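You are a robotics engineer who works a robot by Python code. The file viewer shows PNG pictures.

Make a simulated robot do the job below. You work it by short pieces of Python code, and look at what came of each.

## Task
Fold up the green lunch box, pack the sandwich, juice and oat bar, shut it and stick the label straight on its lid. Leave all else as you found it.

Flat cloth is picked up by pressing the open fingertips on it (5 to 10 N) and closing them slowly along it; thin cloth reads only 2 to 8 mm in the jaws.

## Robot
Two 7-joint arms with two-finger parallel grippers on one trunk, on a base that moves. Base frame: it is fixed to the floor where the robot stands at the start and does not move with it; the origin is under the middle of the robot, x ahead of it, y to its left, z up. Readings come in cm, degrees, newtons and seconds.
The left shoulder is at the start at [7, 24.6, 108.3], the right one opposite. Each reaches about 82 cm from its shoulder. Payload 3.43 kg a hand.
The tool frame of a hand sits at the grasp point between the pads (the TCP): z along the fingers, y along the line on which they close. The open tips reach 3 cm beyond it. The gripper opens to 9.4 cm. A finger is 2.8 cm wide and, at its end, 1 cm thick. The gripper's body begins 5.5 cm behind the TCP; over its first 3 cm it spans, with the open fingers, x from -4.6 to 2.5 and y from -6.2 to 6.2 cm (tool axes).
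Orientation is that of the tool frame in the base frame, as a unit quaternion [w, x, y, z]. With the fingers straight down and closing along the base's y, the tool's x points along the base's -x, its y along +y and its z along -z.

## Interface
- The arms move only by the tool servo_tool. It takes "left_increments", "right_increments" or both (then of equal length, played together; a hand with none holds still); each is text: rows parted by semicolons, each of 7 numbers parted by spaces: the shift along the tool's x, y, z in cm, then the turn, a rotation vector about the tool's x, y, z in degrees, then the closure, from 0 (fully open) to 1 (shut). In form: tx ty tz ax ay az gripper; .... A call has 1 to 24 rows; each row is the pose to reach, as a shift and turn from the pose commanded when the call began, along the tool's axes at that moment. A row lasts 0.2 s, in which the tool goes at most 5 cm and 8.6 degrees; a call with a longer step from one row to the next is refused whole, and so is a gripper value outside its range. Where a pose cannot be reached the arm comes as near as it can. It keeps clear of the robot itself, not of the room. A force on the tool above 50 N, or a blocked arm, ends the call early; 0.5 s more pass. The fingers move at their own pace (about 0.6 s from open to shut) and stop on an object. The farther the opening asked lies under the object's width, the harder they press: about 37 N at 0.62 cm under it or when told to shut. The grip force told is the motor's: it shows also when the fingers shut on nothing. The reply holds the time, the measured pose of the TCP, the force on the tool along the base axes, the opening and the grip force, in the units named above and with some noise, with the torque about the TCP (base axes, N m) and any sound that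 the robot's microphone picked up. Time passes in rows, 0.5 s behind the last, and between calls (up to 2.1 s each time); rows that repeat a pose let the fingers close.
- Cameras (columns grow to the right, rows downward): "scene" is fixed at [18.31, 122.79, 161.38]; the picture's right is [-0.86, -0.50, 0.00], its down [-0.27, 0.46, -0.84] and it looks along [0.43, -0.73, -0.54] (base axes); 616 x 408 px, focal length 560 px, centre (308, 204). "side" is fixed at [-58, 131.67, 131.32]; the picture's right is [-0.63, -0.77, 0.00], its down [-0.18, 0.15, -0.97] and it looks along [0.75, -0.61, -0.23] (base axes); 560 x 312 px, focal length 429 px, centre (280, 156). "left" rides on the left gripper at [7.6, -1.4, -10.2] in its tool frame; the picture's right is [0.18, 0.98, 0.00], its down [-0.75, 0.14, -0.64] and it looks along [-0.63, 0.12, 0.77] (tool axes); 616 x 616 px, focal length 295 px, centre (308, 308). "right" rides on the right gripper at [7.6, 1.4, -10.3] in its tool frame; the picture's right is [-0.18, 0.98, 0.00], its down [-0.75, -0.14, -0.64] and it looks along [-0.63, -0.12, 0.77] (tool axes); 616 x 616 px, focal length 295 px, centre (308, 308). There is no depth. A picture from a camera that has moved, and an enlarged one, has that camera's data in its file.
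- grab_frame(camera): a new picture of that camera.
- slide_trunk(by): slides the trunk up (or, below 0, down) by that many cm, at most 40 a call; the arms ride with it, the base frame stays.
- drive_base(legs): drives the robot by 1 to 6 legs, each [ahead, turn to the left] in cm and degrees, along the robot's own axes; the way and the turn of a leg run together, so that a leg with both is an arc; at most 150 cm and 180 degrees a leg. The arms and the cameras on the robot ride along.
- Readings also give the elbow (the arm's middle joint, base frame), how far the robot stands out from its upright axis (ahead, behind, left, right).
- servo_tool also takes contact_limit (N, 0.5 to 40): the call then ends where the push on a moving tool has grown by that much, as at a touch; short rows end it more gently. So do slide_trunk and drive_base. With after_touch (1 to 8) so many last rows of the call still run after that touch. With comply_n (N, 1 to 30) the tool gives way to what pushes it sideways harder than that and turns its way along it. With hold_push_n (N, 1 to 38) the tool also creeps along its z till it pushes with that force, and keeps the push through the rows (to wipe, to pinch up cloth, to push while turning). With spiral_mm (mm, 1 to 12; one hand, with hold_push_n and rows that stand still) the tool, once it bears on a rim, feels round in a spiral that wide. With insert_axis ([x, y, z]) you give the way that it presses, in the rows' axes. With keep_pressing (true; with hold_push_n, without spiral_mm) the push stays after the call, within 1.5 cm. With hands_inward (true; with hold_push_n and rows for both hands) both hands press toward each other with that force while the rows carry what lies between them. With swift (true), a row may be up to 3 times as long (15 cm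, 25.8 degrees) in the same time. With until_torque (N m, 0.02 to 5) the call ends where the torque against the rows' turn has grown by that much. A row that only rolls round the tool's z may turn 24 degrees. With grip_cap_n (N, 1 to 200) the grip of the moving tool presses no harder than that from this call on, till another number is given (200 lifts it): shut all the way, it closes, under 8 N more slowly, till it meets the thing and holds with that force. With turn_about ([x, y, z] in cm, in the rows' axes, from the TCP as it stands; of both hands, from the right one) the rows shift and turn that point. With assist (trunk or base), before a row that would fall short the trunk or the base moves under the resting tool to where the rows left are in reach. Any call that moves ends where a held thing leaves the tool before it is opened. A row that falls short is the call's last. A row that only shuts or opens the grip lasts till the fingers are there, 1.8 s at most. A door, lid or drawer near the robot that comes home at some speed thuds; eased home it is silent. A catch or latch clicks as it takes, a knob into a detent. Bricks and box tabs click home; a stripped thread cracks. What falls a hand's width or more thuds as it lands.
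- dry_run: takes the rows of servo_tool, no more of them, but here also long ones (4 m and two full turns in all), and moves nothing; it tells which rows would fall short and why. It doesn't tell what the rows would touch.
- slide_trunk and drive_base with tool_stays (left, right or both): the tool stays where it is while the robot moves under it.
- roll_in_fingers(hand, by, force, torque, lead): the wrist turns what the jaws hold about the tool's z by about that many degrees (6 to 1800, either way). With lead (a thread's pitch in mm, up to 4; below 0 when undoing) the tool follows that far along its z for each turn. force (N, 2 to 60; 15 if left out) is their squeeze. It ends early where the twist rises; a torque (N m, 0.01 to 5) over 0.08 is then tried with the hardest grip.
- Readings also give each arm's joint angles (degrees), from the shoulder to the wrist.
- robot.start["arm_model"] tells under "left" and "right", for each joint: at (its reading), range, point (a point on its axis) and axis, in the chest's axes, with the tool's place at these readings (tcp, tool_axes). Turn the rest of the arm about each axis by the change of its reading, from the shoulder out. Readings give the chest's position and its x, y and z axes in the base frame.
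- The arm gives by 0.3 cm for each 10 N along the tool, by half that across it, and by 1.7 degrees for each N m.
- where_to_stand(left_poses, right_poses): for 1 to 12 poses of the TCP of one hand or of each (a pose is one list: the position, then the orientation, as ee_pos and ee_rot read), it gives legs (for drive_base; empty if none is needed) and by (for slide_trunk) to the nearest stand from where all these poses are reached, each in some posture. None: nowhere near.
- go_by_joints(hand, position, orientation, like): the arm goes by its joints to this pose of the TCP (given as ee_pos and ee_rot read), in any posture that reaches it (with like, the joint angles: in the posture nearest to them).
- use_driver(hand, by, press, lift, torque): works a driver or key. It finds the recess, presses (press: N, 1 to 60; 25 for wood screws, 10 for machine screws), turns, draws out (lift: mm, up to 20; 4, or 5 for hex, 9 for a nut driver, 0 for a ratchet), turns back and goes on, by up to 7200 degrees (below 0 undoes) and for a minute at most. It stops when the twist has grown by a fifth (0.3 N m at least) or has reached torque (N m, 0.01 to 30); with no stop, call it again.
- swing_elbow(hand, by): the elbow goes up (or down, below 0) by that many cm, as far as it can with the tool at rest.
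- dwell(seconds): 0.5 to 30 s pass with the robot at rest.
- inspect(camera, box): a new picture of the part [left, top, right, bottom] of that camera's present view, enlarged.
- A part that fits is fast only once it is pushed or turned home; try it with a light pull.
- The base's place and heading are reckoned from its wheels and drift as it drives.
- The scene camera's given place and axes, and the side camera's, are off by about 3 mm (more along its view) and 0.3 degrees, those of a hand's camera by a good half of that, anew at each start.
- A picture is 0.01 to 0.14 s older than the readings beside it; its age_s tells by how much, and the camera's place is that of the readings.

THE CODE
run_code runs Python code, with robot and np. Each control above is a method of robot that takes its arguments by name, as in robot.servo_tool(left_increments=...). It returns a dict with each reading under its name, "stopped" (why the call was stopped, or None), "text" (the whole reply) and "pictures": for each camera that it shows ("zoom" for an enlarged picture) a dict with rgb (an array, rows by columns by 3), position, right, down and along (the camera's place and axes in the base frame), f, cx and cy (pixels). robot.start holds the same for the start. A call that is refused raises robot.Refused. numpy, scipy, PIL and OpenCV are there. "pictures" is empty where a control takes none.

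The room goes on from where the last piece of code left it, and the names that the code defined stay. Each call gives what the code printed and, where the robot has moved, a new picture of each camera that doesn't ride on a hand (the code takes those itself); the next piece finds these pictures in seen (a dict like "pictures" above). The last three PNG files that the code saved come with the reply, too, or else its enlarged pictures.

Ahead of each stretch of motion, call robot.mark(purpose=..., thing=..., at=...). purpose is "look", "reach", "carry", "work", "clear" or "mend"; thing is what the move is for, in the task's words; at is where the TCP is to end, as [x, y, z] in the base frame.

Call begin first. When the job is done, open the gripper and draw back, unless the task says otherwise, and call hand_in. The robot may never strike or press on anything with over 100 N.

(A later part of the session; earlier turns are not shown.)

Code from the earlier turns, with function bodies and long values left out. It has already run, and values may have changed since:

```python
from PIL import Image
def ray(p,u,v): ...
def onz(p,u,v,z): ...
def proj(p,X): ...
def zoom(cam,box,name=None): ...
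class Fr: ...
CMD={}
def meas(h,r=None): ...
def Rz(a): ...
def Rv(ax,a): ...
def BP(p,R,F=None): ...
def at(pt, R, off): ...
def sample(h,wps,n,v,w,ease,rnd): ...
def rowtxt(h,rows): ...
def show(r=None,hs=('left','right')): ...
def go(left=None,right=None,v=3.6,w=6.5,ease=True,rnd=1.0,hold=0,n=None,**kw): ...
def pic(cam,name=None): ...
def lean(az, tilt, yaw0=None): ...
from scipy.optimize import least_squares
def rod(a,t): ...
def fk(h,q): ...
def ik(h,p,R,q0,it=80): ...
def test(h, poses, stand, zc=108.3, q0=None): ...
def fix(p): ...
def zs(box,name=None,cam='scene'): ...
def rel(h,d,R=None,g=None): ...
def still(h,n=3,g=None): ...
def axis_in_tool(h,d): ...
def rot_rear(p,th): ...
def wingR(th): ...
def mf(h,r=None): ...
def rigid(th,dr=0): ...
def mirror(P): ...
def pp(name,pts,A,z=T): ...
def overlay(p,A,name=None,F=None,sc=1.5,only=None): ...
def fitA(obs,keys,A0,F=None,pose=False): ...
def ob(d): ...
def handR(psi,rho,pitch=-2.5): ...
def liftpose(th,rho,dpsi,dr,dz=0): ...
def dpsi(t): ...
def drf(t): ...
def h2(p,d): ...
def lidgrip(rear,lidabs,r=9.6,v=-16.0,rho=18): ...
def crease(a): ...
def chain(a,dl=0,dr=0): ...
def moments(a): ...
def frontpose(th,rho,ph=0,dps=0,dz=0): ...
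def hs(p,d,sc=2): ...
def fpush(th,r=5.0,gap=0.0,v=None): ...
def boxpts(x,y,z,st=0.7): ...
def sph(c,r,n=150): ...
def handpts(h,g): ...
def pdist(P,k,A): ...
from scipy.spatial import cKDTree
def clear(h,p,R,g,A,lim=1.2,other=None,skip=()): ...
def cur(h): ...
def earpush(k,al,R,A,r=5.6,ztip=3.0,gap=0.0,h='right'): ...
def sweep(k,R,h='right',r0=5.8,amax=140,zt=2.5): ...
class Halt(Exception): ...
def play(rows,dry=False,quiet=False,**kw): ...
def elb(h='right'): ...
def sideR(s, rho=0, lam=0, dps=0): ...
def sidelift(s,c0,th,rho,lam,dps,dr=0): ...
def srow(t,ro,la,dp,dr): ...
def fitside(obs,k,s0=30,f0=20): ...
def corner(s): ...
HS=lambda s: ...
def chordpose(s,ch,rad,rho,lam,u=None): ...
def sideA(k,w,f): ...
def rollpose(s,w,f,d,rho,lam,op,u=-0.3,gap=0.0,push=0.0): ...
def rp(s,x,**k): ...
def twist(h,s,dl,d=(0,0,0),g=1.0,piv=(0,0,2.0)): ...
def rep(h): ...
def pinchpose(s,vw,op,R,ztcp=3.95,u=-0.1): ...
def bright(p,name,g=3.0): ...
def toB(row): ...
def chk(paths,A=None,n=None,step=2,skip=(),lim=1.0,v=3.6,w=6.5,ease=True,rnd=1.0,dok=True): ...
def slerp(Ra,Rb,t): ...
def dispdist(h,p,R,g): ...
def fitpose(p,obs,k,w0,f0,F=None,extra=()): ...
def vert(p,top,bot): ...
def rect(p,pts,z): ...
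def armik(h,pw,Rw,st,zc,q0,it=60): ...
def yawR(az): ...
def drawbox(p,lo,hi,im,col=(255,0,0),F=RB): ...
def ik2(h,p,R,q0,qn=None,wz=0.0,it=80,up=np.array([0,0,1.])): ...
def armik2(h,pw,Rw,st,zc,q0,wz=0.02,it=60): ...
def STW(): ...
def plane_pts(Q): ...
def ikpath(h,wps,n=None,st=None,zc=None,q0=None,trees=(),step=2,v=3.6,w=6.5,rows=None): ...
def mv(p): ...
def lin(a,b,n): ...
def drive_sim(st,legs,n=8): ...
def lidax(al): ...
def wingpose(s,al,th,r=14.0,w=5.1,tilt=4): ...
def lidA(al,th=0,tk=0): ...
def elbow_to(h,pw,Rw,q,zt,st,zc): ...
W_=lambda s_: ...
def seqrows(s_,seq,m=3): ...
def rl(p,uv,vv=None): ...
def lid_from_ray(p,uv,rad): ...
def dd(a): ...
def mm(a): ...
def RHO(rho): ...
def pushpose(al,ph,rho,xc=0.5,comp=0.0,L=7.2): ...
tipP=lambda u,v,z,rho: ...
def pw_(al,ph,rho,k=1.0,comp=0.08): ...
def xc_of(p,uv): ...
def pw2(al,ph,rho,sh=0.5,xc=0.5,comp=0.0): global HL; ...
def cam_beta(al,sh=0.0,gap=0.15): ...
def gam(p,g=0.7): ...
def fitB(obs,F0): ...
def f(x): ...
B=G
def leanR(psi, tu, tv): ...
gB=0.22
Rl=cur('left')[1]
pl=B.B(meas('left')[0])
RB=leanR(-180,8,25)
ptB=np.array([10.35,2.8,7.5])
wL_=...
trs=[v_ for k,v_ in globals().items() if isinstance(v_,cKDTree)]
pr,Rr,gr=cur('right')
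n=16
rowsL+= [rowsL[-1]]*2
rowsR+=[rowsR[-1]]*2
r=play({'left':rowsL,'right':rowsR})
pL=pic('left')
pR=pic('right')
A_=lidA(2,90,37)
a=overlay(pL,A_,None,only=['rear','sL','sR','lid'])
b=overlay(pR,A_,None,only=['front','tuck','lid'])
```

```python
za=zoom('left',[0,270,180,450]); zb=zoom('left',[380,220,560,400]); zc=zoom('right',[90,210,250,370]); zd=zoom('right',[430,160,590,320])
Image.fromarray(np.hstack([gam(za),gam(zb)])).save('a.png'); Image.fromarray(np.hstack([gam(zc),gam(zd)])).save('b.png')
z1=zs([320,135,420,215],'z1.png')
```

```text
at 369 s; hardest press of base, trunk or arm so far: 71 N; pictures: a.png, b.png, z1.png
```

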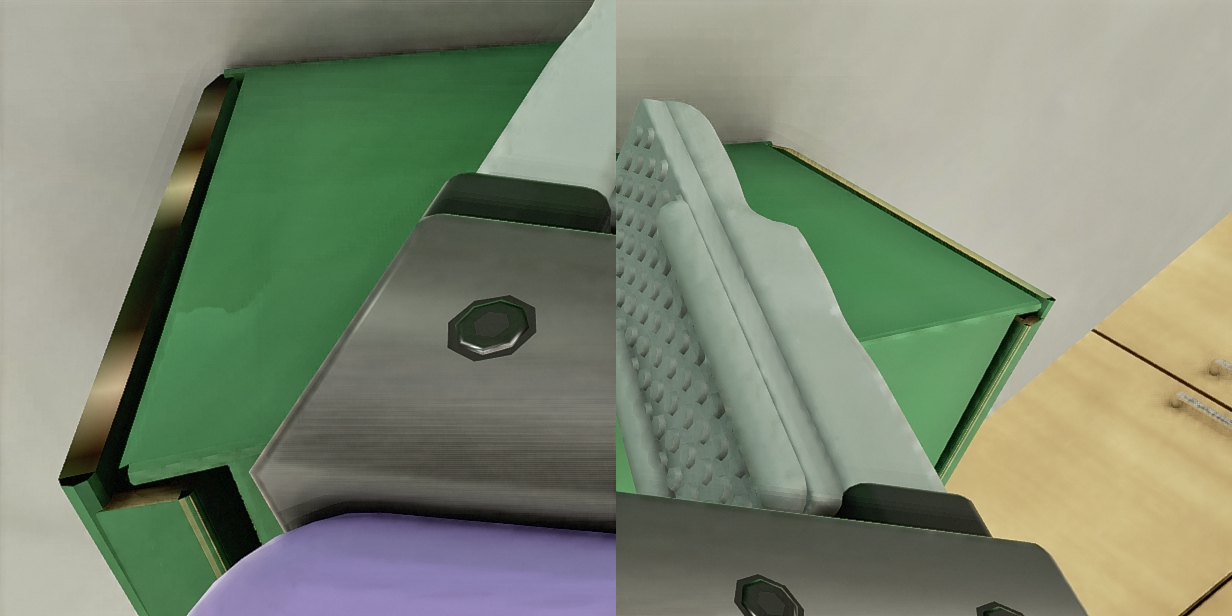

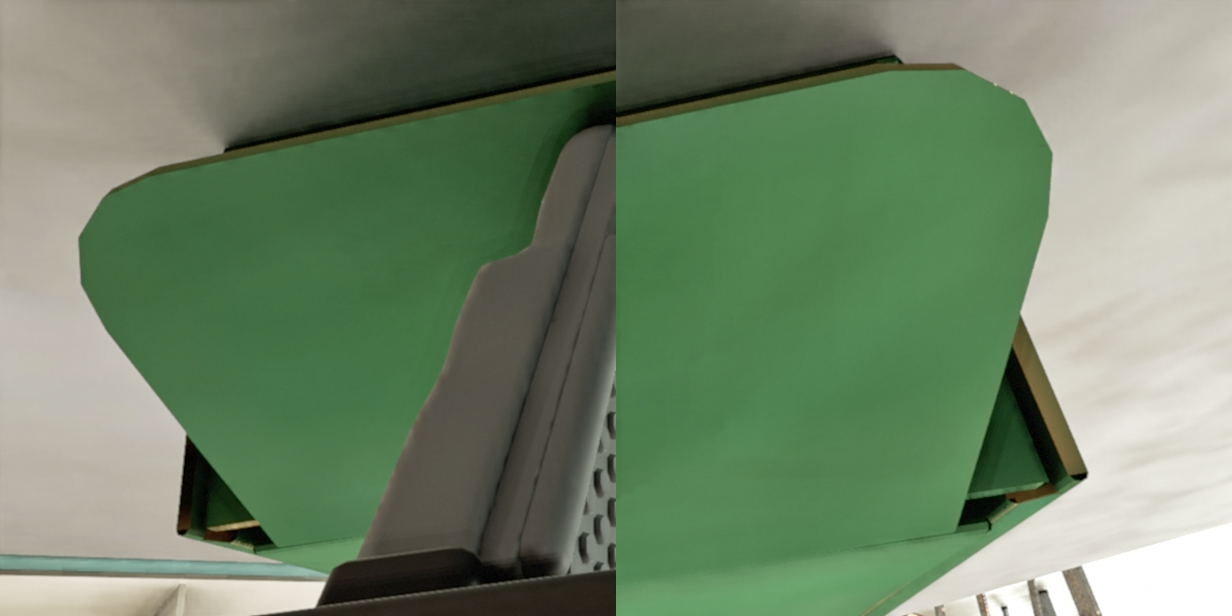

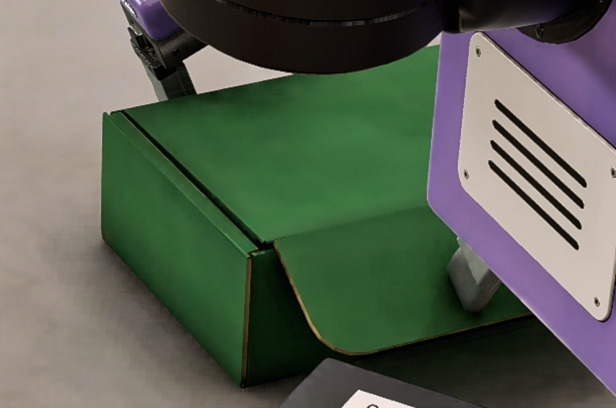

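```python
def f(x):
    G=Fr(B.x+x[0],B.y+x[1],B.a+x[2]); W,H,Lh,W2=x[3:7]
    o=[(za,(Lh,W,H),(60,481)),(zb,(Lh,-W2,H),(439,299)),(zd,(-Lh,W,H),(471,475)),(zc,(-Lh,-W2,H),(177,531)),(za,(8.4,12.8,0.0),(227,69)),(zb,(8.4,-12.8,0.0),(154,141)),(zc,(-8.4,-12.8,0),(225,148)),(zd,(-8.4,12.8,0),(279,56))]
    return np.r_[np.concatenate([(proj(p,G.W(np.array(pt,float)))-np.array(uv)).ravel() for p,pt,uv in o]),(Lh-8.5)*20,(W-W2)*10]
s=least_squares(f,[0,0,0,13,7.9,8.5,13]); print(s.x.round(2),s.fun.round(1))
G=Fr(B.x+s.x[0],B.y+s.x[1],B.a+s.x[2]); print(B.B([G.x,G.y,80]))
B=G
for nm,p,uv in [('rear top L',za,(121,467)),('rear top R',zb,(424,302))]:
    for z in(7.8,7.95): print(nm,B.B(onz(p,*uv,80+z)).round(2))
# tuck: outer face, side edge v=+-11.3, crease pts & tip edge
def tk(x,d,v): # x=(uK,zK,beta)
    return B.W(np.array([x[0],v,x[1]])+d*dd(-x[2])+0.15*mm(-x[2]))
def lined(p,a,b,uv):
    A,Bq=proj(p,a).ravel(),proj(p,b).ravel(); t=(Bq-A)/np.linalg.norm(Bq-A); w=np.array(uv)-A; return t[0]*w[1]-t[1]*w[0]
def f2(x):
    hw,L=x[3],x[4]
    return np.r_[(proj(zc,tk(x,0.05,-hw)).ravel()-(274,546)),(proj(zd,tk(x,0.05,hw)).ravel()-(341,529)),
      lined(zc,tk(x,0,-hw),tk(x,5,-hw),(108,332)),lined(zd,tk(x,0,hw),tk(x,5,hw),(432,218)),
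      lined(zc,tk(x,L,-9),tk(x,L,9),(166,174)),lined(zc,tk(x,L,-9),tk(x,L,9),(600,87)),lined(zd,tk(x,L,-9),tk(x,L,9),(270,70)),lined(zd,tk(x,L,-9),tk(x,L,9),(10,125)),(hw-11.3)*30,(L-7.25)*30]
s2=least_squares(f2,[-7.9,8.3,33,11.3,7.25]); print(s2.x.round(2),s2.fun.round(1))
P,R_=meas('right'); Pb=B.B(P); Rb=Rz(-B.a)*R_
K=np.array([s2.x[0],0,s2.x[1]])
for xx in(-1.3,-0.92,0,0.92):
    q_=Pb+Rb.apply([xx,0,3])-K; print(xx,'d %.2f n %.2f'%(q_@dd(-s2.x[2]),q_@mm(-s2.x[2])))
print(Pb,cur('right')[0],cur('left')[0])
```

```text
[ 0.2  -0.01 -0.76 13.11  7.79  8.3  13.29] [ 3.7  3.3  4.3 -3.1  5.2 -3.7  2.8 -3.1  8.5 -1.6  2.3 -4.3 11.3 -0.4  3.8 -0.2 -4.  -1.8]
[0.17 0.11 0.  ]
rear top L [ 8.38 12.67  7.8 ]
rear top L [ 8.52 12.6   7.95]
rear top R [  8.26 -12.66   7.8 ]
rear top R [  8.41 -12.31   7.95]
[-8.29  8.31 30.76 11.11  7.07] [ 8.4 -1.9  5.1  1.1 -5.4 -6.6  0.8  4.  -1.6 -0.8 -5.8 -5.3]
-1.3 d 3.76 n 0.11
-0.92 d 4.14 n 0.11
0 d 5.06 n 0.12
0.92 d 5.98 n 0.13
[-14.21  -0.04   8.42] [-14.22  -0.1    8.17] [11.05  2.83  7.5 ]
at 369 s; hardest press of base, trunk or arm so far: 71 N; pictures: none, as the robot has not moved
```

```python
P,R_=meas('left')
def onplane_tool(p,uv,h,ax,val):
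    P,R_=meas(h); o,d=ray(p,*uv); o=R_.inv().apply(o-P); d=R_.inv().apply(d); return (o+d*(val-o[ax])/d[ax]).round(2)
for uv in[(27,99),(60,168),(100,255),(150,375),(190,500)]: print(onplane_tool(zb,uv,'left',1,3.66))
Wt=np.array([-8.55,0,7.8])
def Kof(al,Hu=8.45): return np.array([Hu,0,7.95])+16.3*dd(al)
def camb(al,Hu=8.45,gap=0.15):
    v_=Wt-Kof(al,Hu); L=np.linalg.norm(v_); return np.degrees(np.arctan2(-v_[2],-v_[0])-np.arcsin(min(1,gap/L)))
def Fpt(al,be,d,Hu=8.45): return Kof(al,Hu)+d*dd(-be)+0.15*mm(-be)
for al in(1.5,2,3,4,5,7,10,14,18,22,26,28):
    be=camb(al); print(al,round(be,1),Fpt(al,be,4.1).round(2),'tip',Fpt(al,be,7.2).round(2))
print(Pb+Rb.apply([-0.92,0,3]))
```

```text
[1.4  3.66 2.68]
[1.48 3.66 0.75]
[ 1.53  3.66 -1.14]
[ 1.52  3.66 -3.06]
[ 1.36  3.66 -4.48]
1.5 29.8 [-11.48   0.     6.47] tip [-14.17   0.     4.93]
2 36.8 [-11.21   0.     6.18] tip [-13.69   0.     4.32]
3 47.3 [-10.72   0.     5.89] tip [-12.82   0.     3.62]
4 54.3 [-10.32   0.     5.84] tip [-12.13   0.     3.33]
5 59.2 [-10.02   0.     5.93] tip [-11.6    0.     3.26]
7 65.2 [-9.58  0.    6.28] tip [-10.88   0.     3.46]
10 69.6 [-9.17  0.    6.99] tip [-10.25   0.     4.08]
14 71.8 [-8.79  0.    8.04] tip [-9.75  0.    5.1 ]
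18 72.3 [-8.44  0.    9.13] tip [-9.38  0.    6.17]
22 71.9 [-8.08  0.   10.21] tip [-9.04  0.    7.26]
26 71.0 [-7.68  0.   11.27] tip [-8.68  0.    8.34]
28 70.5 [-7.45  0.   11.79] tip [-8.49  0.    8.87]
[-11.91  -0.1    6.29]
at 369 s; hardest press of base, trunk or arm so far: 71 N; pictures: none, as the robot has not moved
```

```python
FO=np.array([-1.3,0,2.98]); RT=cur('right')[1]; VR=cur('right')[0][1]
def tw(F,comp=(0,0),R=None):
    R=R or RT; p=at(np.array(F)+[comp[0],0,comp[1]],R,FO); p[1]=VR; return (*BP(p,R),0.55)
robot.mark(purpose='work',thing='green lunch box (fold the tuck flap)',at=tw(Fpt(7,camb(7),3.8))[0].round(1).tolist())
wR_=[tw([-11.23,0,6.45],(0.15,-0.17))]+[tw(Fpt(al,camb(al),3.8),c) for al,c in[(2,(0.2,-0.15)),(3,(0.23,-0.08)),(4,(0.25,-0.03)),(5,(0.25,0)),(7,(0.22,0.03))]]
rowsR=[(CMD['right'][0],CMD['right'][1],0.55)]*2+sample('right',wR_,9,3.6,6.5,True,0.2)
rowsL=sample('left',[(*BP([9.95,2.8,7.5],RB),gB)],4,3.6,6.5,True,0.2); rowsL+=[rowsL[-1]]*7
rowsL+=[rowsL[-1]]*2; rowsR+=[rowsR[-1]]*2
r=play({'left':rowsL,'right':rowsR},contact_limit=18)
print(np.array(r['right_moment'])@B.R,mf('right'),mf('left'))
pL=pic('left'); pR=pic('right')
Image.fromarray(np.hstack([gam(pL),gam(pR)])).save('o.png')
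z1=zs([320,135,420,215],'z1.png')
```

```text
L box [10.38  2.81  7.42] z [ 0.13 -0.42 -0.9 ] y [-0.06 -0.91  0.41] F [12.04  0.74 -1.  ] open 7.32 gf 0.1 err [ 0.43  0.01 -0.08] q [ 100.  -17.    3.   55. -151.   39.  -21.]
R box [-12.38   0.11   8.44] z [ 0.49 -0.01 -0.87] y [0.02 1.   0.  ] F [-13.06   0.12   1.1 ] open 4.18 gf 0.1 err [-0.53  0.22 -0.07] q [  78.   26.   65.  120. -118.  -91.  134.]
  >> left_mean force: [9.53, -6.52, -0.51]
  >> right_mean force: [-11.27, 7.34, 1.59]
[0.07 0.22 0.3 ] [-13.42  -0.85   1.59] [11.54  0.47 -0.51]
at 372 s; hardest press of base, trunk or arm so far: 71 N; pictures: scene, side, o.png, z1.png
```

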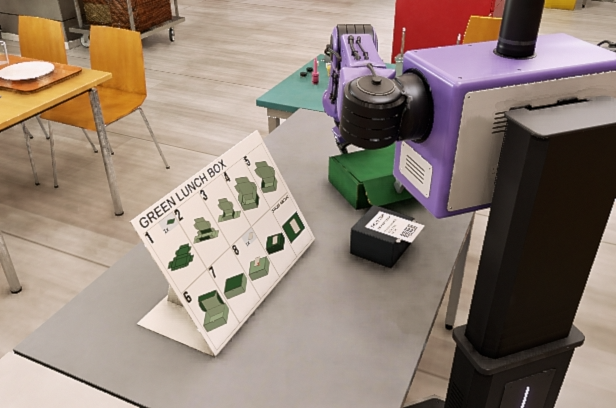

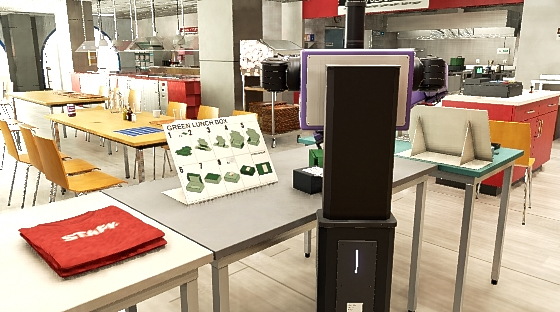

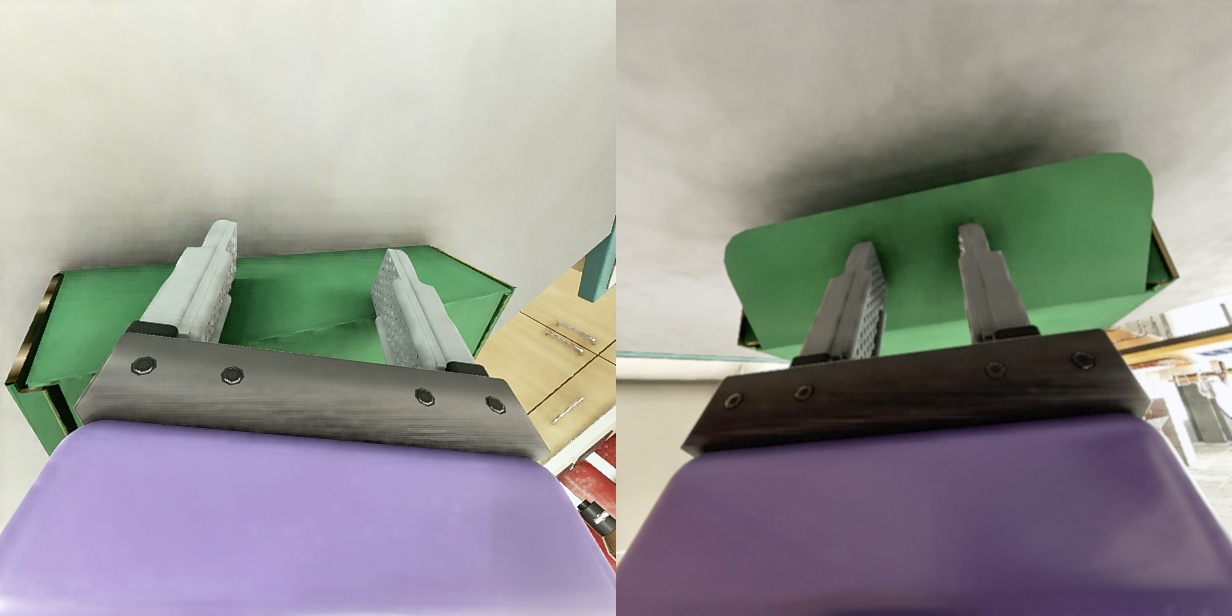

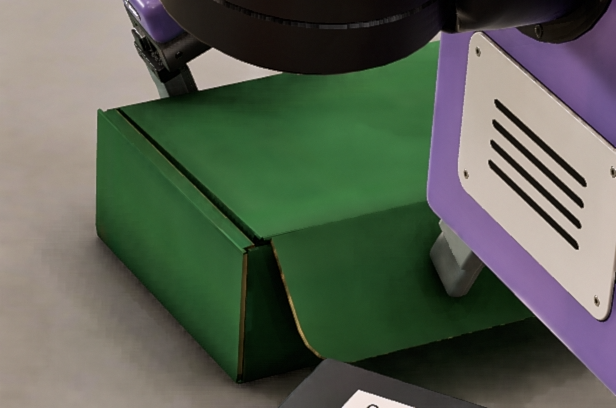

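```python
za=zoom('left',[0,240,180,420]); zb=zoom('left',[380,200,560,380]); zc=zoom('right',[90,210,250,370]); zd=zoom('right',[430,140,590,300])
Image.fromarray(np.hstack([gam(za),gam(zb)])).save('a.png'); Image.fromarray(np.hstack([gam(zc),gam(zd)])).save('b.png')
```

```text
at 372 s; hardest press of base, trunk or arm so far: 71 N; pictures: a.png, b.png
```

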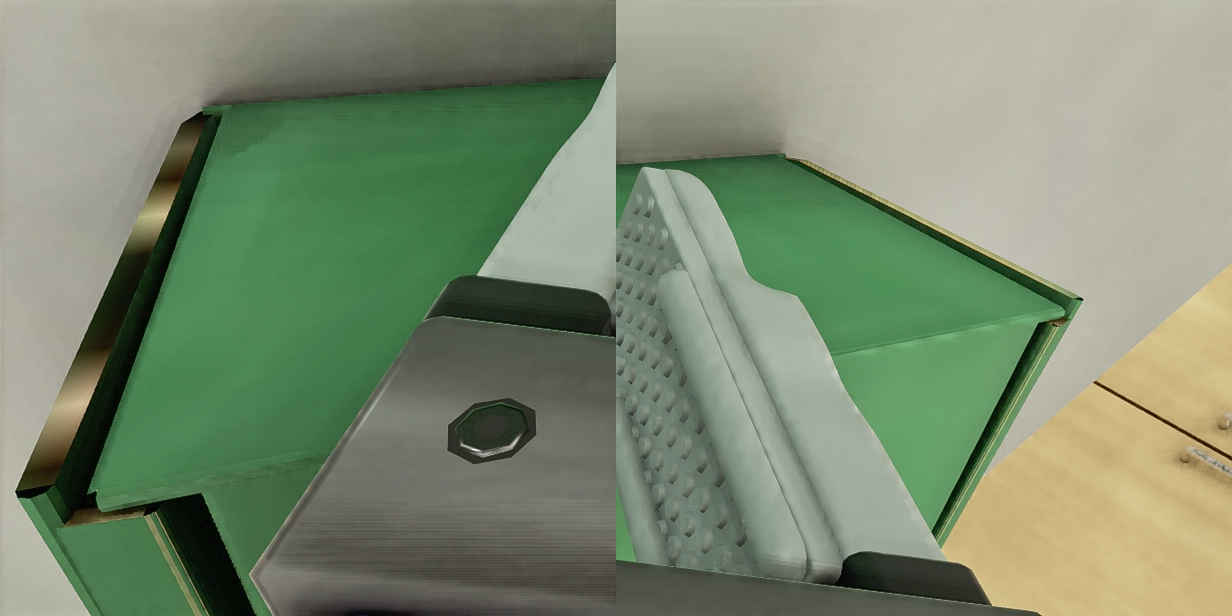

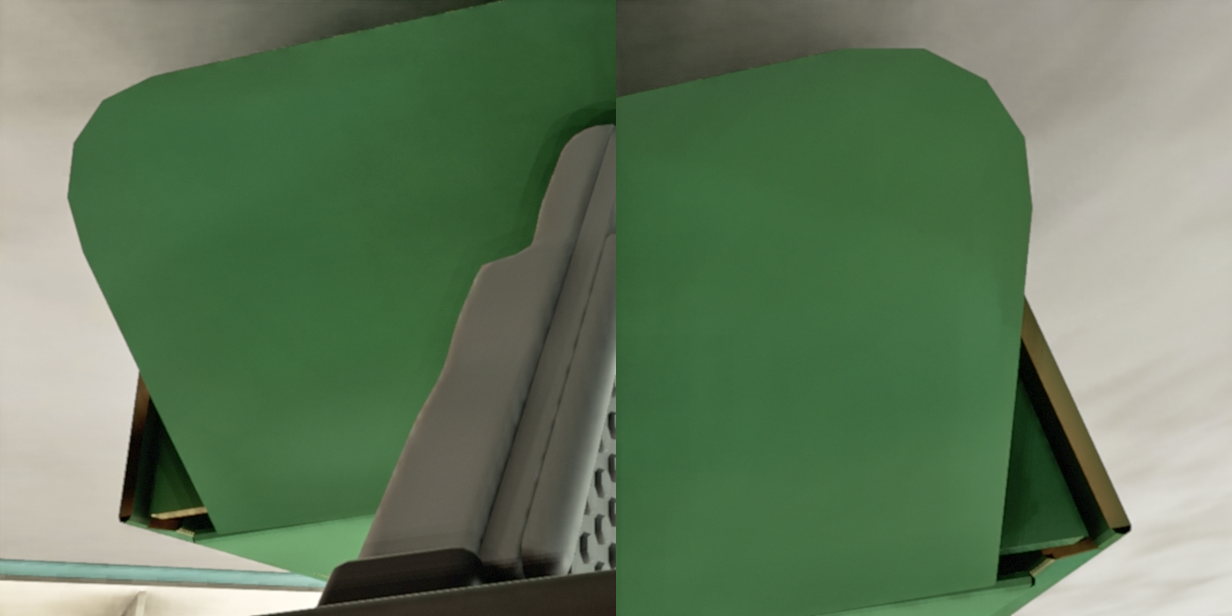

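```python
def fitbox(o,F0,upd=True):
    def f(x):
        G=Fr(F0.x+x[0],F0.y+x[1],F0.a+x[2]); return np.concatenate([(proj(p,G.W(np.array(pt,float)))-np.array(uv)).ravel() for p,pt,uv in o])
    s=least_squares(f,[0,0,0]); G=Fr(F0.x+s.x[0],F0.y+s.x[1],F0.a+s.x[2]); print('shift',F0.B([G.x,G.y,80]).round(2),'yaw %.2f'%s.x[2],'res',s.fun.round(1)); return G
TRL,TRR,TFL,TFR=(8.3,13.11,7.79),(8.3,-13.29,7.79),(-8.3,13.11,7.79),(-8.3,-13.29,7.79)
B=fitbox([(za,TRL,(16,491)),(zb,TRR,(467,299)),(zd,TFL,(515,528)),(zc,TFR,(119,517)),(za,(8.4,12.8,0),(204,106)),(zb,(8.4,-12.8,0),(168,154))],B)
def fittuck(pts,lines,x0):
    def f2(x):
        hw,L=11.11,7.07; res=[]
        for p,s_,uv in pts: res+=list(proj(p,tk(x,0.05,s_*hw)).ravel()-uv)
        for p,kind,uv in lines:
            res.append(lined(p,tk(x,L,-9),tk(x,L,9),uv) if kind==0 else lined(p,tk(x,0,kind*hw),tk(x,5,kind*hw),uv))
        return np.array(res)
    s2=least_squares(f2,x0); print('uK,zK,beta',s2.x.round(2),s2.fun.round(1)); x=s2.x
    P,R_=meas('right'); Pb=B.B(P); Rb=Rz(-B.a)*R_; K=np.array([x[0],0,x[1]])
    for xx in(-1.3,-0.92,0.92):
        q_=Pb+Rb.apply([xx,0,3])-K; print(xx,'d %.2f n %.2f'%(q_@dd(-x[2]),q_@mm(-x[2])))
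    return x
x=fittuck([(zc,-1,(217,533)),(zd,1,(381,581))],[(zc,-1,(84,252)),(zd,1,(416,208)),(zc,0,(155,76)),(zc,0,(480,5)),(zd,0,(225,49)),(zd,0,(5,96))],[-8,8.8,50])
for nm,p,uv in [('rear top L',za,(92,493)),('rear top R',zb,(447,308))]:
    for z in(7.8,): print(nm,B.B(onz(p,*uv,80+z)).round(2))
print(cur('right')[0],B.B(meas('right')[0]),cur('left')[0],B.B(meas('left')[0]))
```

```text
shift [0.59 0.06 0.  ] yaw 0.57 res [ 3.5  2.   1.4 -6.  14.1  0.8  3.3  4.2  8.  -5.   0.2 -8. ]
uK,zK,beta [-8.35  8.22 45.9 ] [ 9.1 -2.6  8.8 -0.6 -9.4 -8.8 -1.1 -1.6  1.5  0.8]
-1.3 d 2.68 n 0.21
-0.92 d 3.05 n 0.32
0.92 d 4.81 n 0.86
rear top L [ 8.14 12.65  7.8 ]
rear top R [  8.03 -12.78   7.8 ]
[-12.44  -0.04   8.51] [-12.96   0.18   8.44] [9.39 2.64 7.5 ] [9.82 2.65 7.42]
at 372 s; hardest press of base, trunk or arm so far: 71 N; pictures: none, as the robot has not moved
```

```python
RT=cur('right')[1]; VR=cur('right')[0][1]
wR_=[tw([-10.6,0,5.85]),tw([-11.25,0,5.1]),tw([-10.75,0,5.02]),tw([-10.2,0,5.1]),tw([-9.6,0,5.3]),tw([-9.4,0,5.9]),tw([-9.25,0,7.1])]
robot.mark(purpose='work',thing='green lunch box (fold the tuck flap)',at=wR_[-1][0].round(1).tolist())
r=go(right=wR_,n=14,rnd=0.2,ease=False,hold=2,contact_limit=14)
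print(np.array(r['right_moment'])@B.R,mf('right'),mf('left'))
pR=pic('right'); pL=pic('left')
Image.fromarray(np.hstack([gam(pL),gam(pR)])).save('o.png')
z1=zs([320,135,420,215],'z1.png')
```

```text
R box [-13.22   0.09   8.3 ] z [ 0.5  -0.01 -0.87] y [0.04 1.   0.  ] F [-5.   -1.29  1.8 ] open 4.18 gf 0.2 err [0. 0. 0.] q [  78.   26.   64.  121. -120.  -92.  136.]
STOPPED stopped in row 5 (right hand): the force on the tool changed by as much as was asked; the commanded pose now lies on the row's line, as far along as the tool got
[0.04 0.07 0.1 ] [-5.   -1.29  1.8 ] [ 4.08  0.01 -2.1 ]
at 373 s; hardest press of base, trunk or arm so far: 71 N; pictures: scene, side, o.png, z1.png
```

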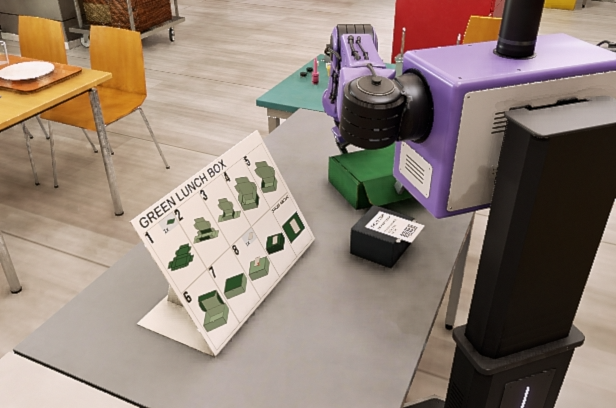

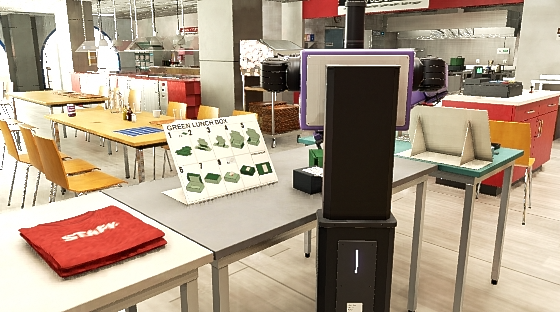

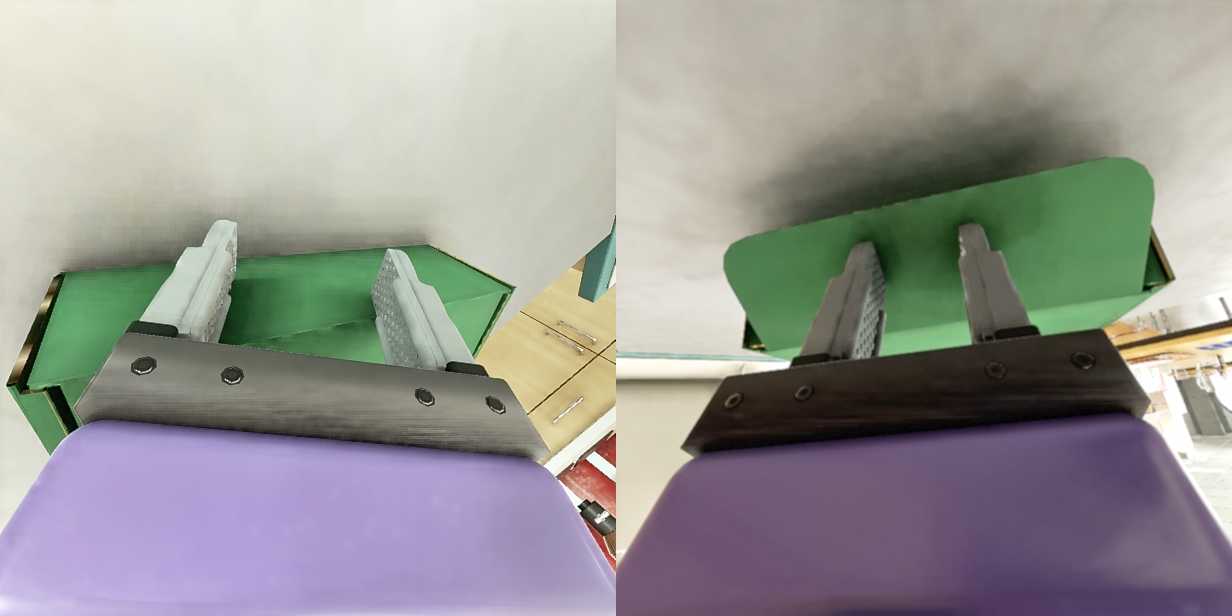

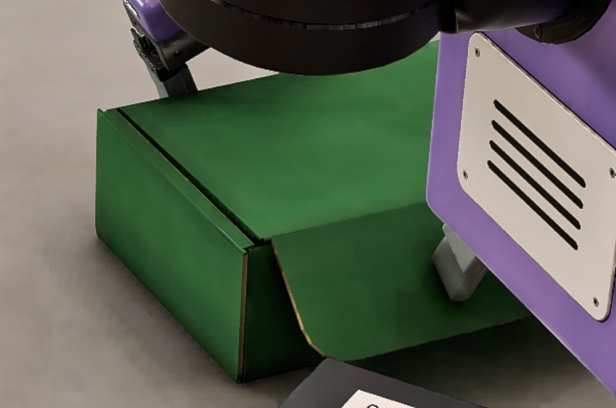

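```python
print(r['text'][:600])
zc=zoom('right',[90,210,250,370]); zd=zoom('right',[430,140,590,300])
Image.fromarray(np.hstack([gam(zc),gam(zd)])).save('b.png')
```

```text
time: 373.2
left_ee_pos: [79.97, -10.28, 87.47]
left_ee_rot: [0.224, 0.92, -0.321, -0.002]
left_force: [3.3, -2.4, -2.1]
left_moment: [0.05, -0.04, 0.0]
left_opening: 7.32
left_finger_force: 0.0
left_joint angles: [100.1, -17.3, 2.7, 55.3, -151.4, 39.2, -21.2]
left_elbow: [69.31, 19.33, 126.67]
right_ee_pos: [59.8, 1.23, 88.3]
right_ee_rot: [0.244, 0.317, 0.913, -0.082]
right_force: [-4.8, 1.9, 1.8]
right_moment: [0.07, 0.03, 0.1]
right_opening: 4.18
right_finger_force: 0.2
right_joint angles: [78.1, 26.2, 64.0, 120.6, -119.7, -91.7, 135.8]
right_elbow: [34.98, -18.77, 117.93]
right joints all
at 373 s; hardest press of base, trunk or arm so far: 71 N; pictures: b.png
```

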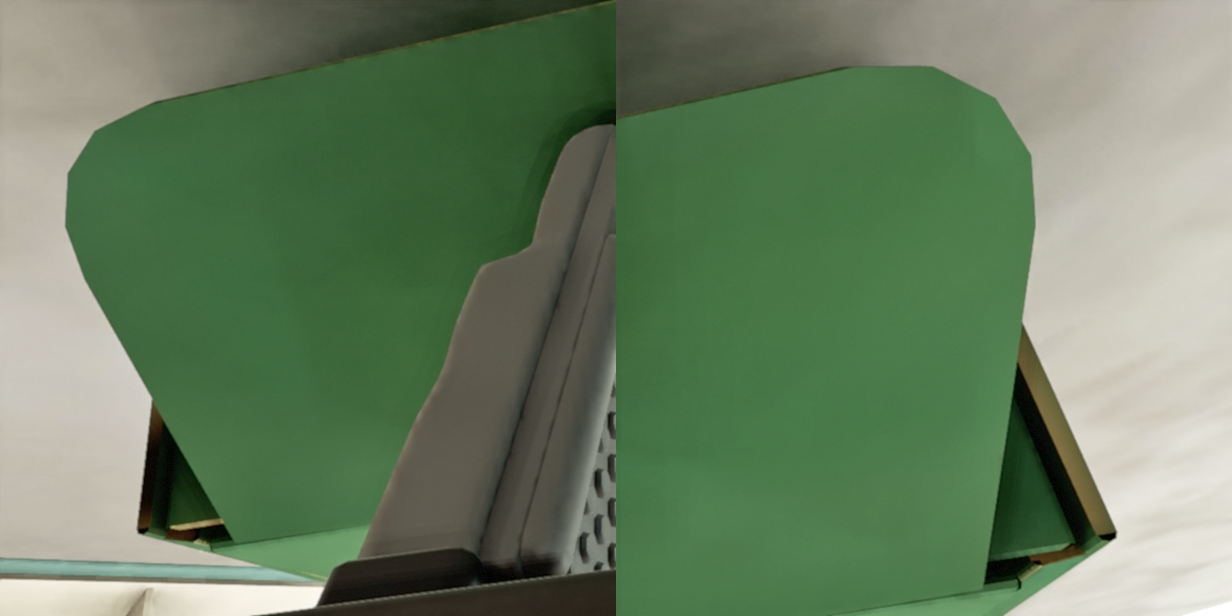

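```python
G=fitbox([(zd,TFL,(501,537)),(zc,TFR,(137,529))],B)
x=fittuck([(zc,-1,(234,542)),(zd,1,(368,590))],[(zc,-1,(86,282)),(zd,1,(419,228)),(zc,0,(155,104)),(zc,0,(600,5)),(zd,0,(232,68)),(zd,0,(5,118))],[-8,8.8,50])
print(B.B(meas('right')[0]),B.B(meas('left')[0]), B.B(meas('right')[0])+(Rz(-B.a)*meas('right')[1]).apply(FO))
```

```text
shift [ 0.06 -0.23  0.  ] yaw -0.61 res [-3.2 -4.5  2.4 -8.7]
uK,zK,beta [-8.4   8.37 42.26] [ 16.   -4.8  18.1  -4.7 -20.4 -18.1  -0.6  -1.5  -0.6  -0.6]
-1.3 d 2.99 n -0.01
-0.92 d 3.36 n 0.07
0.92 d 5.16 n 0.46
[-13.22   0.09   8.3 ] [9.86 2.68 7.47] [-10.61   0.     6.36]
at 373 s; hardest press of base, trunk or arm so far: 71 N; pictures: none, as the robot has not moved
```

```python
pm=B.B(meas('right')[0]); CMD['right']=BP(pm+[0.2,-0.05,-0.07],RT); VR=pm[1]-0.05
wR_=[tw([-10.85,0,5.6]),tw([-11.2,0,5.15]),tw([-10.75,0,5.05]),tw([-10.2,0,5.12]),tw([-9.6,0,5.35])]
r=go(right=wR_,n=12,rnd=0.15,ease=False,hold=2)
print(np.array(r['right_moment'])@B.R,mf('right'),mf('left'))
zc=zoom('right',[70,180,250,360]); zd=zoom('right',[420,110,600,290])
Image.fromarray(np.hstack([gam(zc),gam(zd)])).save('b.png')
pR=pic('right'); pL=pic('left')
Image.fromarray(np.hstack([gam(pL),gam(pR)])).save('o.png')
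z1=zs([320,135,420,215],'z1.png')
```

```text
R box [-12.93   0.08   7.58] z [ 0.5  -0.01 -0.87] y [0.03 1.   0.  ] F [-13.78   0.22   6.  ] open 4.18 gf 0.0 err [-0.72  0.04  0.3 ] q [  78.   26.   63.  119. -120.  -90.  135.]
  >> left_mean force: [8.29, -5.91, -0.93]
  >> right_mean force: [-11.01, 7.69, 6.67]
[0.15 0.12 0.33] [-13.43  -0.28   6.67] [10.18  0.11 -0.93]
at 376 s; hardest press of base, trunk or arm so far: 71 N; pictures: scene, side, b.png, o.png, z1.png
```

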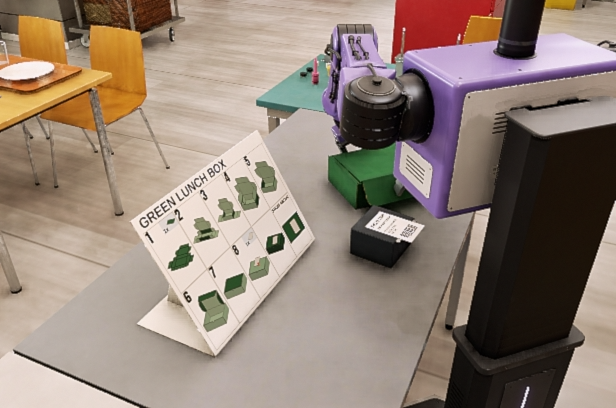

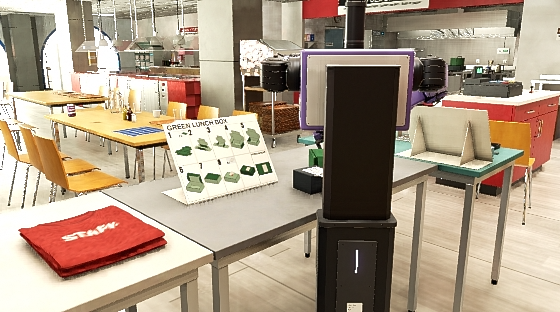

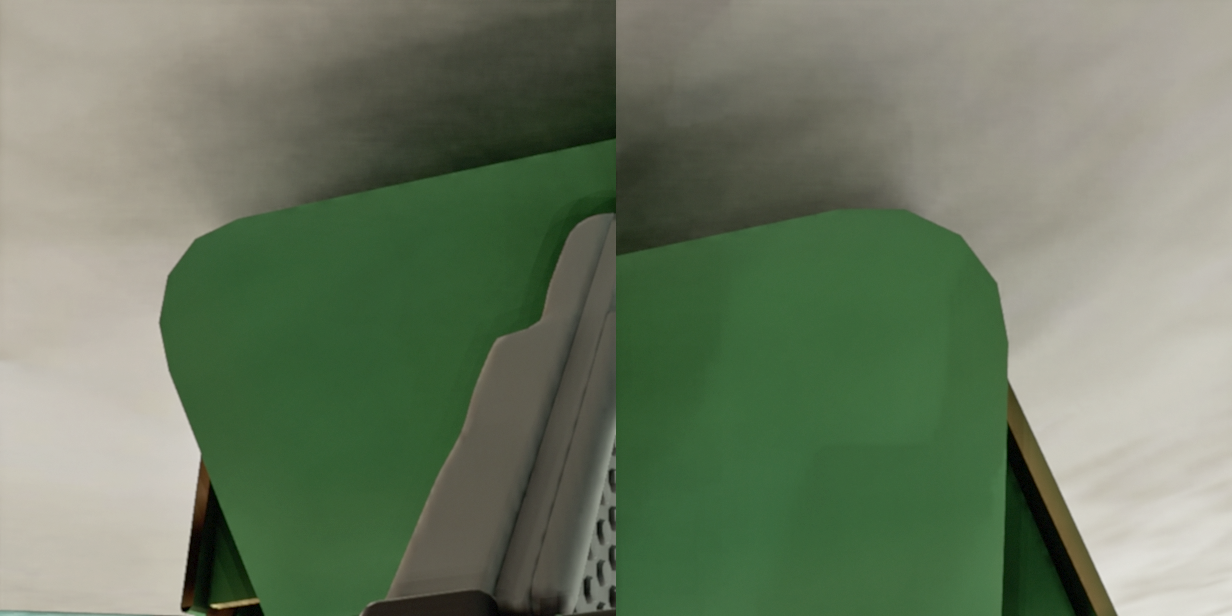

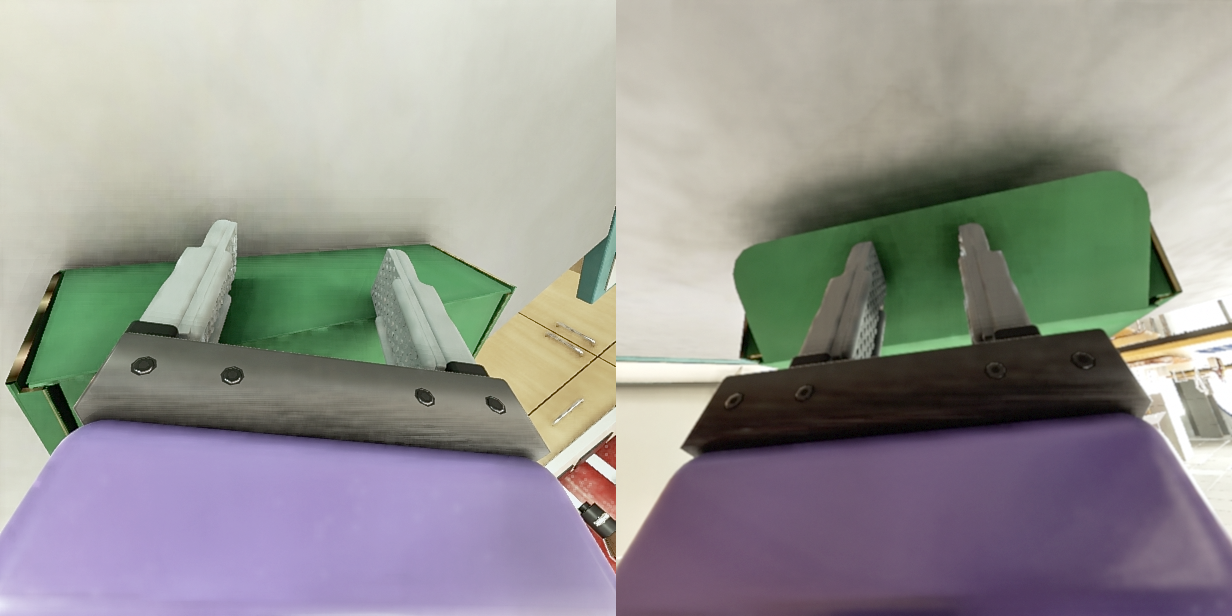

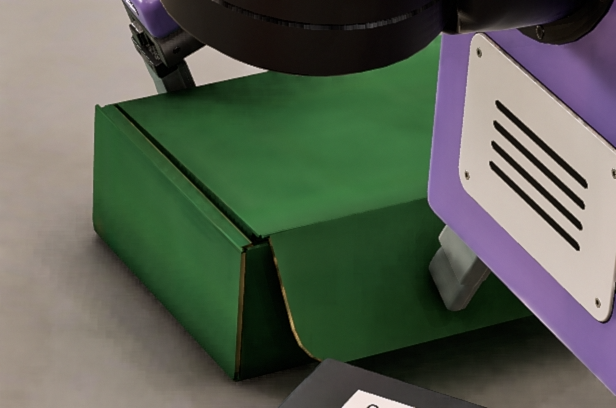

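```python
wR_=[tw([-9.52,0,5.9]),tw([-9.35,0,6.6]),tw([-9.05,0,7.75])]
robot.mark(purpose='work',thing='green lunch box (fold the tuck flap and raise the lid)',at=wR_[-1][0].round(1).tolist())
r=go(right=wR_,n=7,rnd=0.15,ease=False,hold=2)
print(np.array(r['right_moment'])@B.R,mf('right'),mf('left'))
pR=pic('right'); pL=pic('left')
Image.fromarray(np.hstack([gam(pL),gam(pR)])).save('o.png')
z1=zs([320,135,420,215],'z1.png')
```

```text
R box [-11.99  -0.15   9.81] z [ 0.5  -0.02 -0.87] y [ 0.04  1.   -0.  ] F [-1.78  0.06  0.5 ] open 4.18 gf 0.1 err [-0.33 -0.19  0.13] q [  80.   27.   65.  120. -117.  -92.  134.]
  >> left_mean force: [2.99, -1.78, -0.15]
  >> right_mean force: [-2.07, 1.42, 0.61]
[0.01 0.06 0.03] [-2.51 -0.07  0.61] [ 3.46  0.32 -0.15]
at 378 s; hardest press of base, trunk or arm so far: 71 N; pictures: scene, side, o.png, z1.png
```

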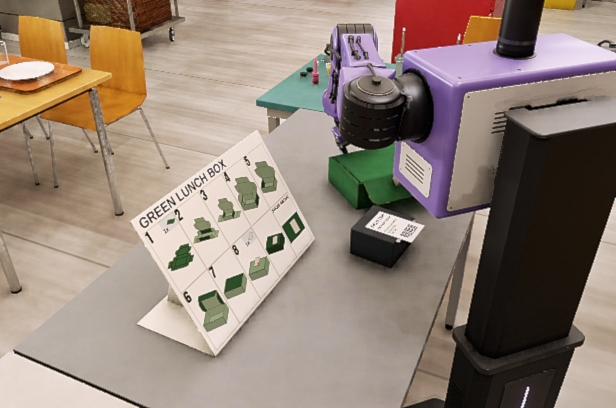

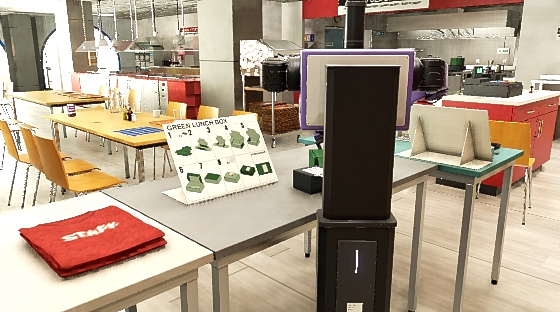

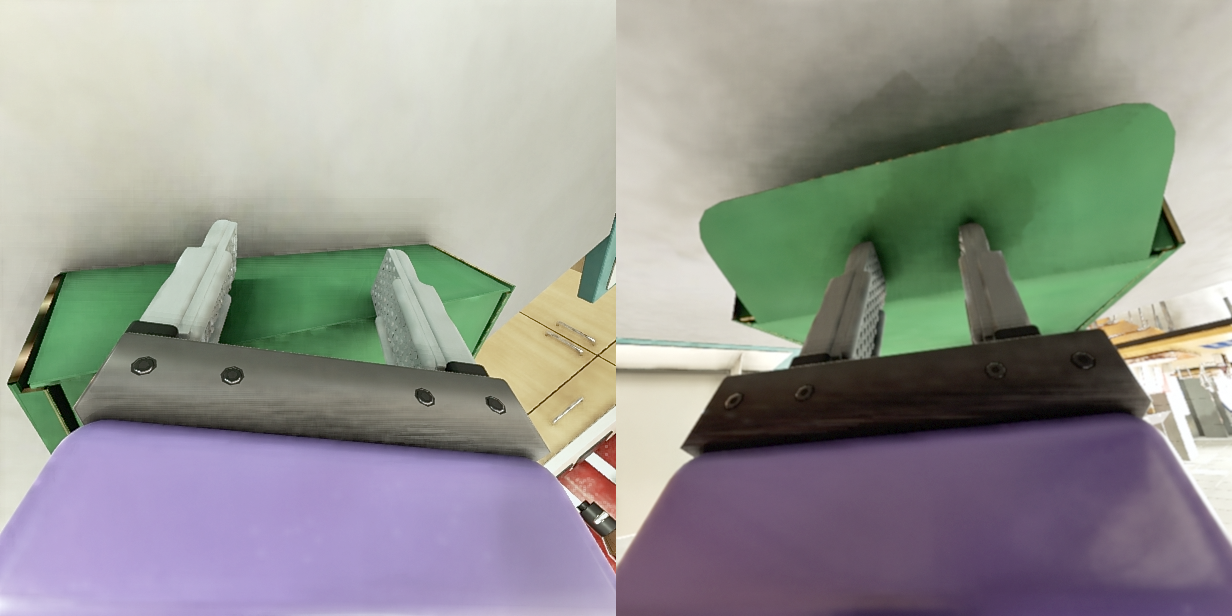

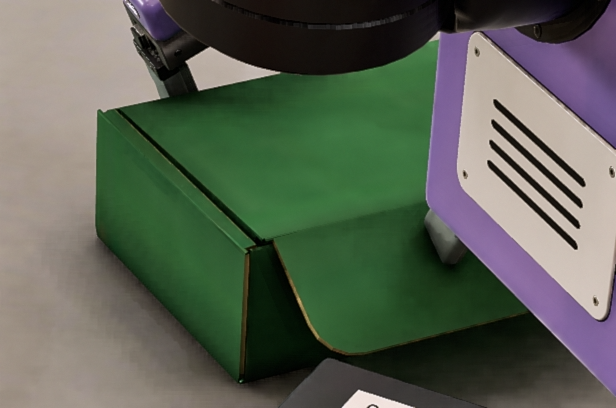

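```python
zc=zoom('right',[70,170,240,340]); zd=zoom('right',[420,95,590,265])
Image.fromarray(np.hstack([gam(zc),gam(zd)])).save('b.png')
za=zoom('left',[0,240,180,420]); zb=zoom('left',[380,200,560,380])
Image.fromarray(np.hstack([gam(za),gam(zb)])).save('a.png')
```

```text
at 378 s; hardest press of base, trunk or arm so far: 71 N; pictures: b.png, a.png
```

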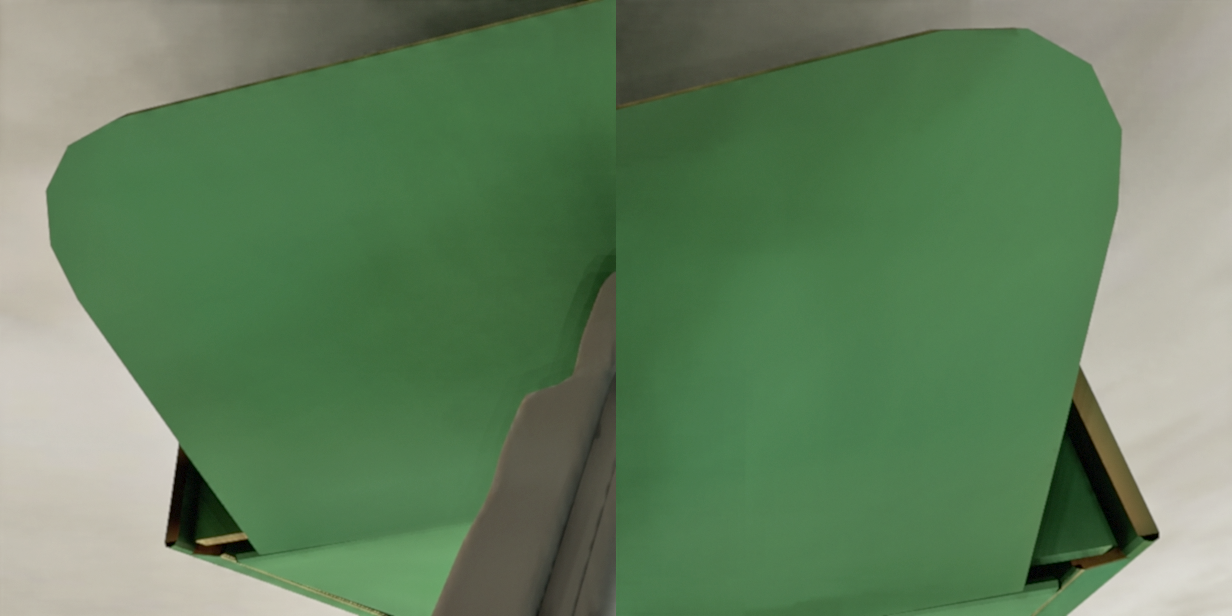

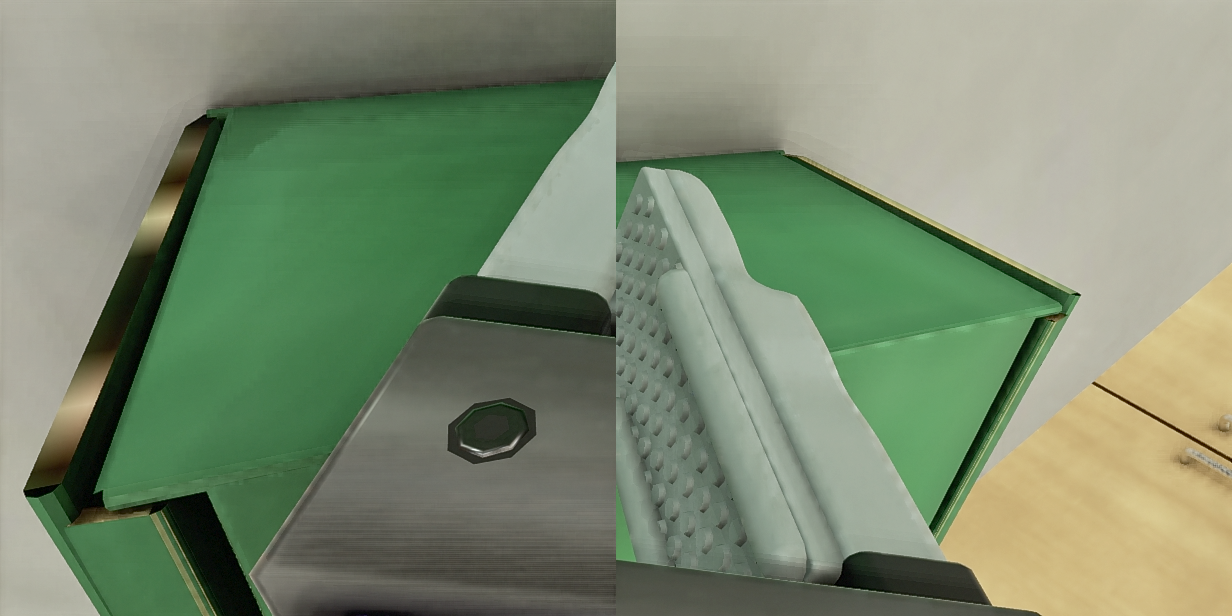

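```python
B=fitbox([(za,TRL,(23,491)),(zb,TRR,(464,294)),(zd,TFL,(544,535)),(zc,TFR,(164,542)),(za,(8.4,12.8,0),(208,109)),(zb,(8.4,-12.8,0),(166,151))],B)
def fittuck(pts,lines,x0,hw=11.15,L=7.1):
    def f2(x):
        res=[]; o=x[3]
        for p,s_,uv in pts: res+=list(proj(p,tk(x,0.05,o+s_*hw)).ravel()-uv)
        for p,kind,uv in lines:
            res.append(lined(p,tk(x,L,-9),tk(x,L,9),uv) if kind==0 else lined(p,tk(x,0,o+kind*hw),tk(x,5,o+kind*hw),uv))
        return np.array(res)
    s2=least_squares(f2,list(x0)+[0]); print('uK,zK,beta,v0',s2.x.round(2),s2.fun.round(1)); x=s2.x
    P,R_=meas('right'); Pb=B.B(P); Rb=Rz(-B.a)*R_; K=np.array([x[0],0,x[1]])
    for xx in(-1.3,-0.92,0.92):
        q_=Pb+Rb.apply([xx,0,3])-K; print(xx,'d %.2f n %.2f'%(q_@dd(-x[2]),q_@mm(-x[2])))
    print('tip',B.B(tk(x,L,0)).round(2))
    return x
x=fittuck([(zc,-1,(260,555)),(zd,1,(409,591))],[(zc,-1,(79,301)),(zd,1,(502,207)),(zc,0,(125,117)),(zc,0,(590,4)),(zd,0,(318,31)),(zd,0,(5,110))],[-8,8.8,50])
print(cur('right')[0],B.B(meas('right')[0]),cur('left')[0],B.B(meas('left')[0]))
for nm,p,uv in [('rear top L',za,(97,493)),('rear top R',zb,(445,305))]: print(nm,B.B(onz(p,*uv,87.8)).round(2))
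```

```text
shift [ 0.02 -0.1   0.  ] yaw 0.39 res [ 5.9  1.7  0.4 -4.3 12.7 -1.9 11.3  2.6  8.3 -4.1 -0.3 -7. ]
uK,zK,beta,v0 [-8.38  8.26 33.96 -0.17] [-0.   0.2  0.9 -1.3  0.4  0.7 -4.2 -1.6  1.5  2.5]
-1.3 d 1.06 n 0.23
-0.92 d 1.44 n 0.25
0.92 d 3.28 n 0.38
tip [-14.36  -0.     4.42]
[-11.68   0.22   9.68] [-12.01   0.03   9.81] [9.39 2.68 7.5 ] [9.92 2.72 7.57]
rear top L [ 8.15 12.68  7.8 ]
rear top R [  8.01 -12.86   7.8 ]
at 378 s; hardest press of base, trunk or arm so far: 71 N; pictures: none, as the robot has not moved
```

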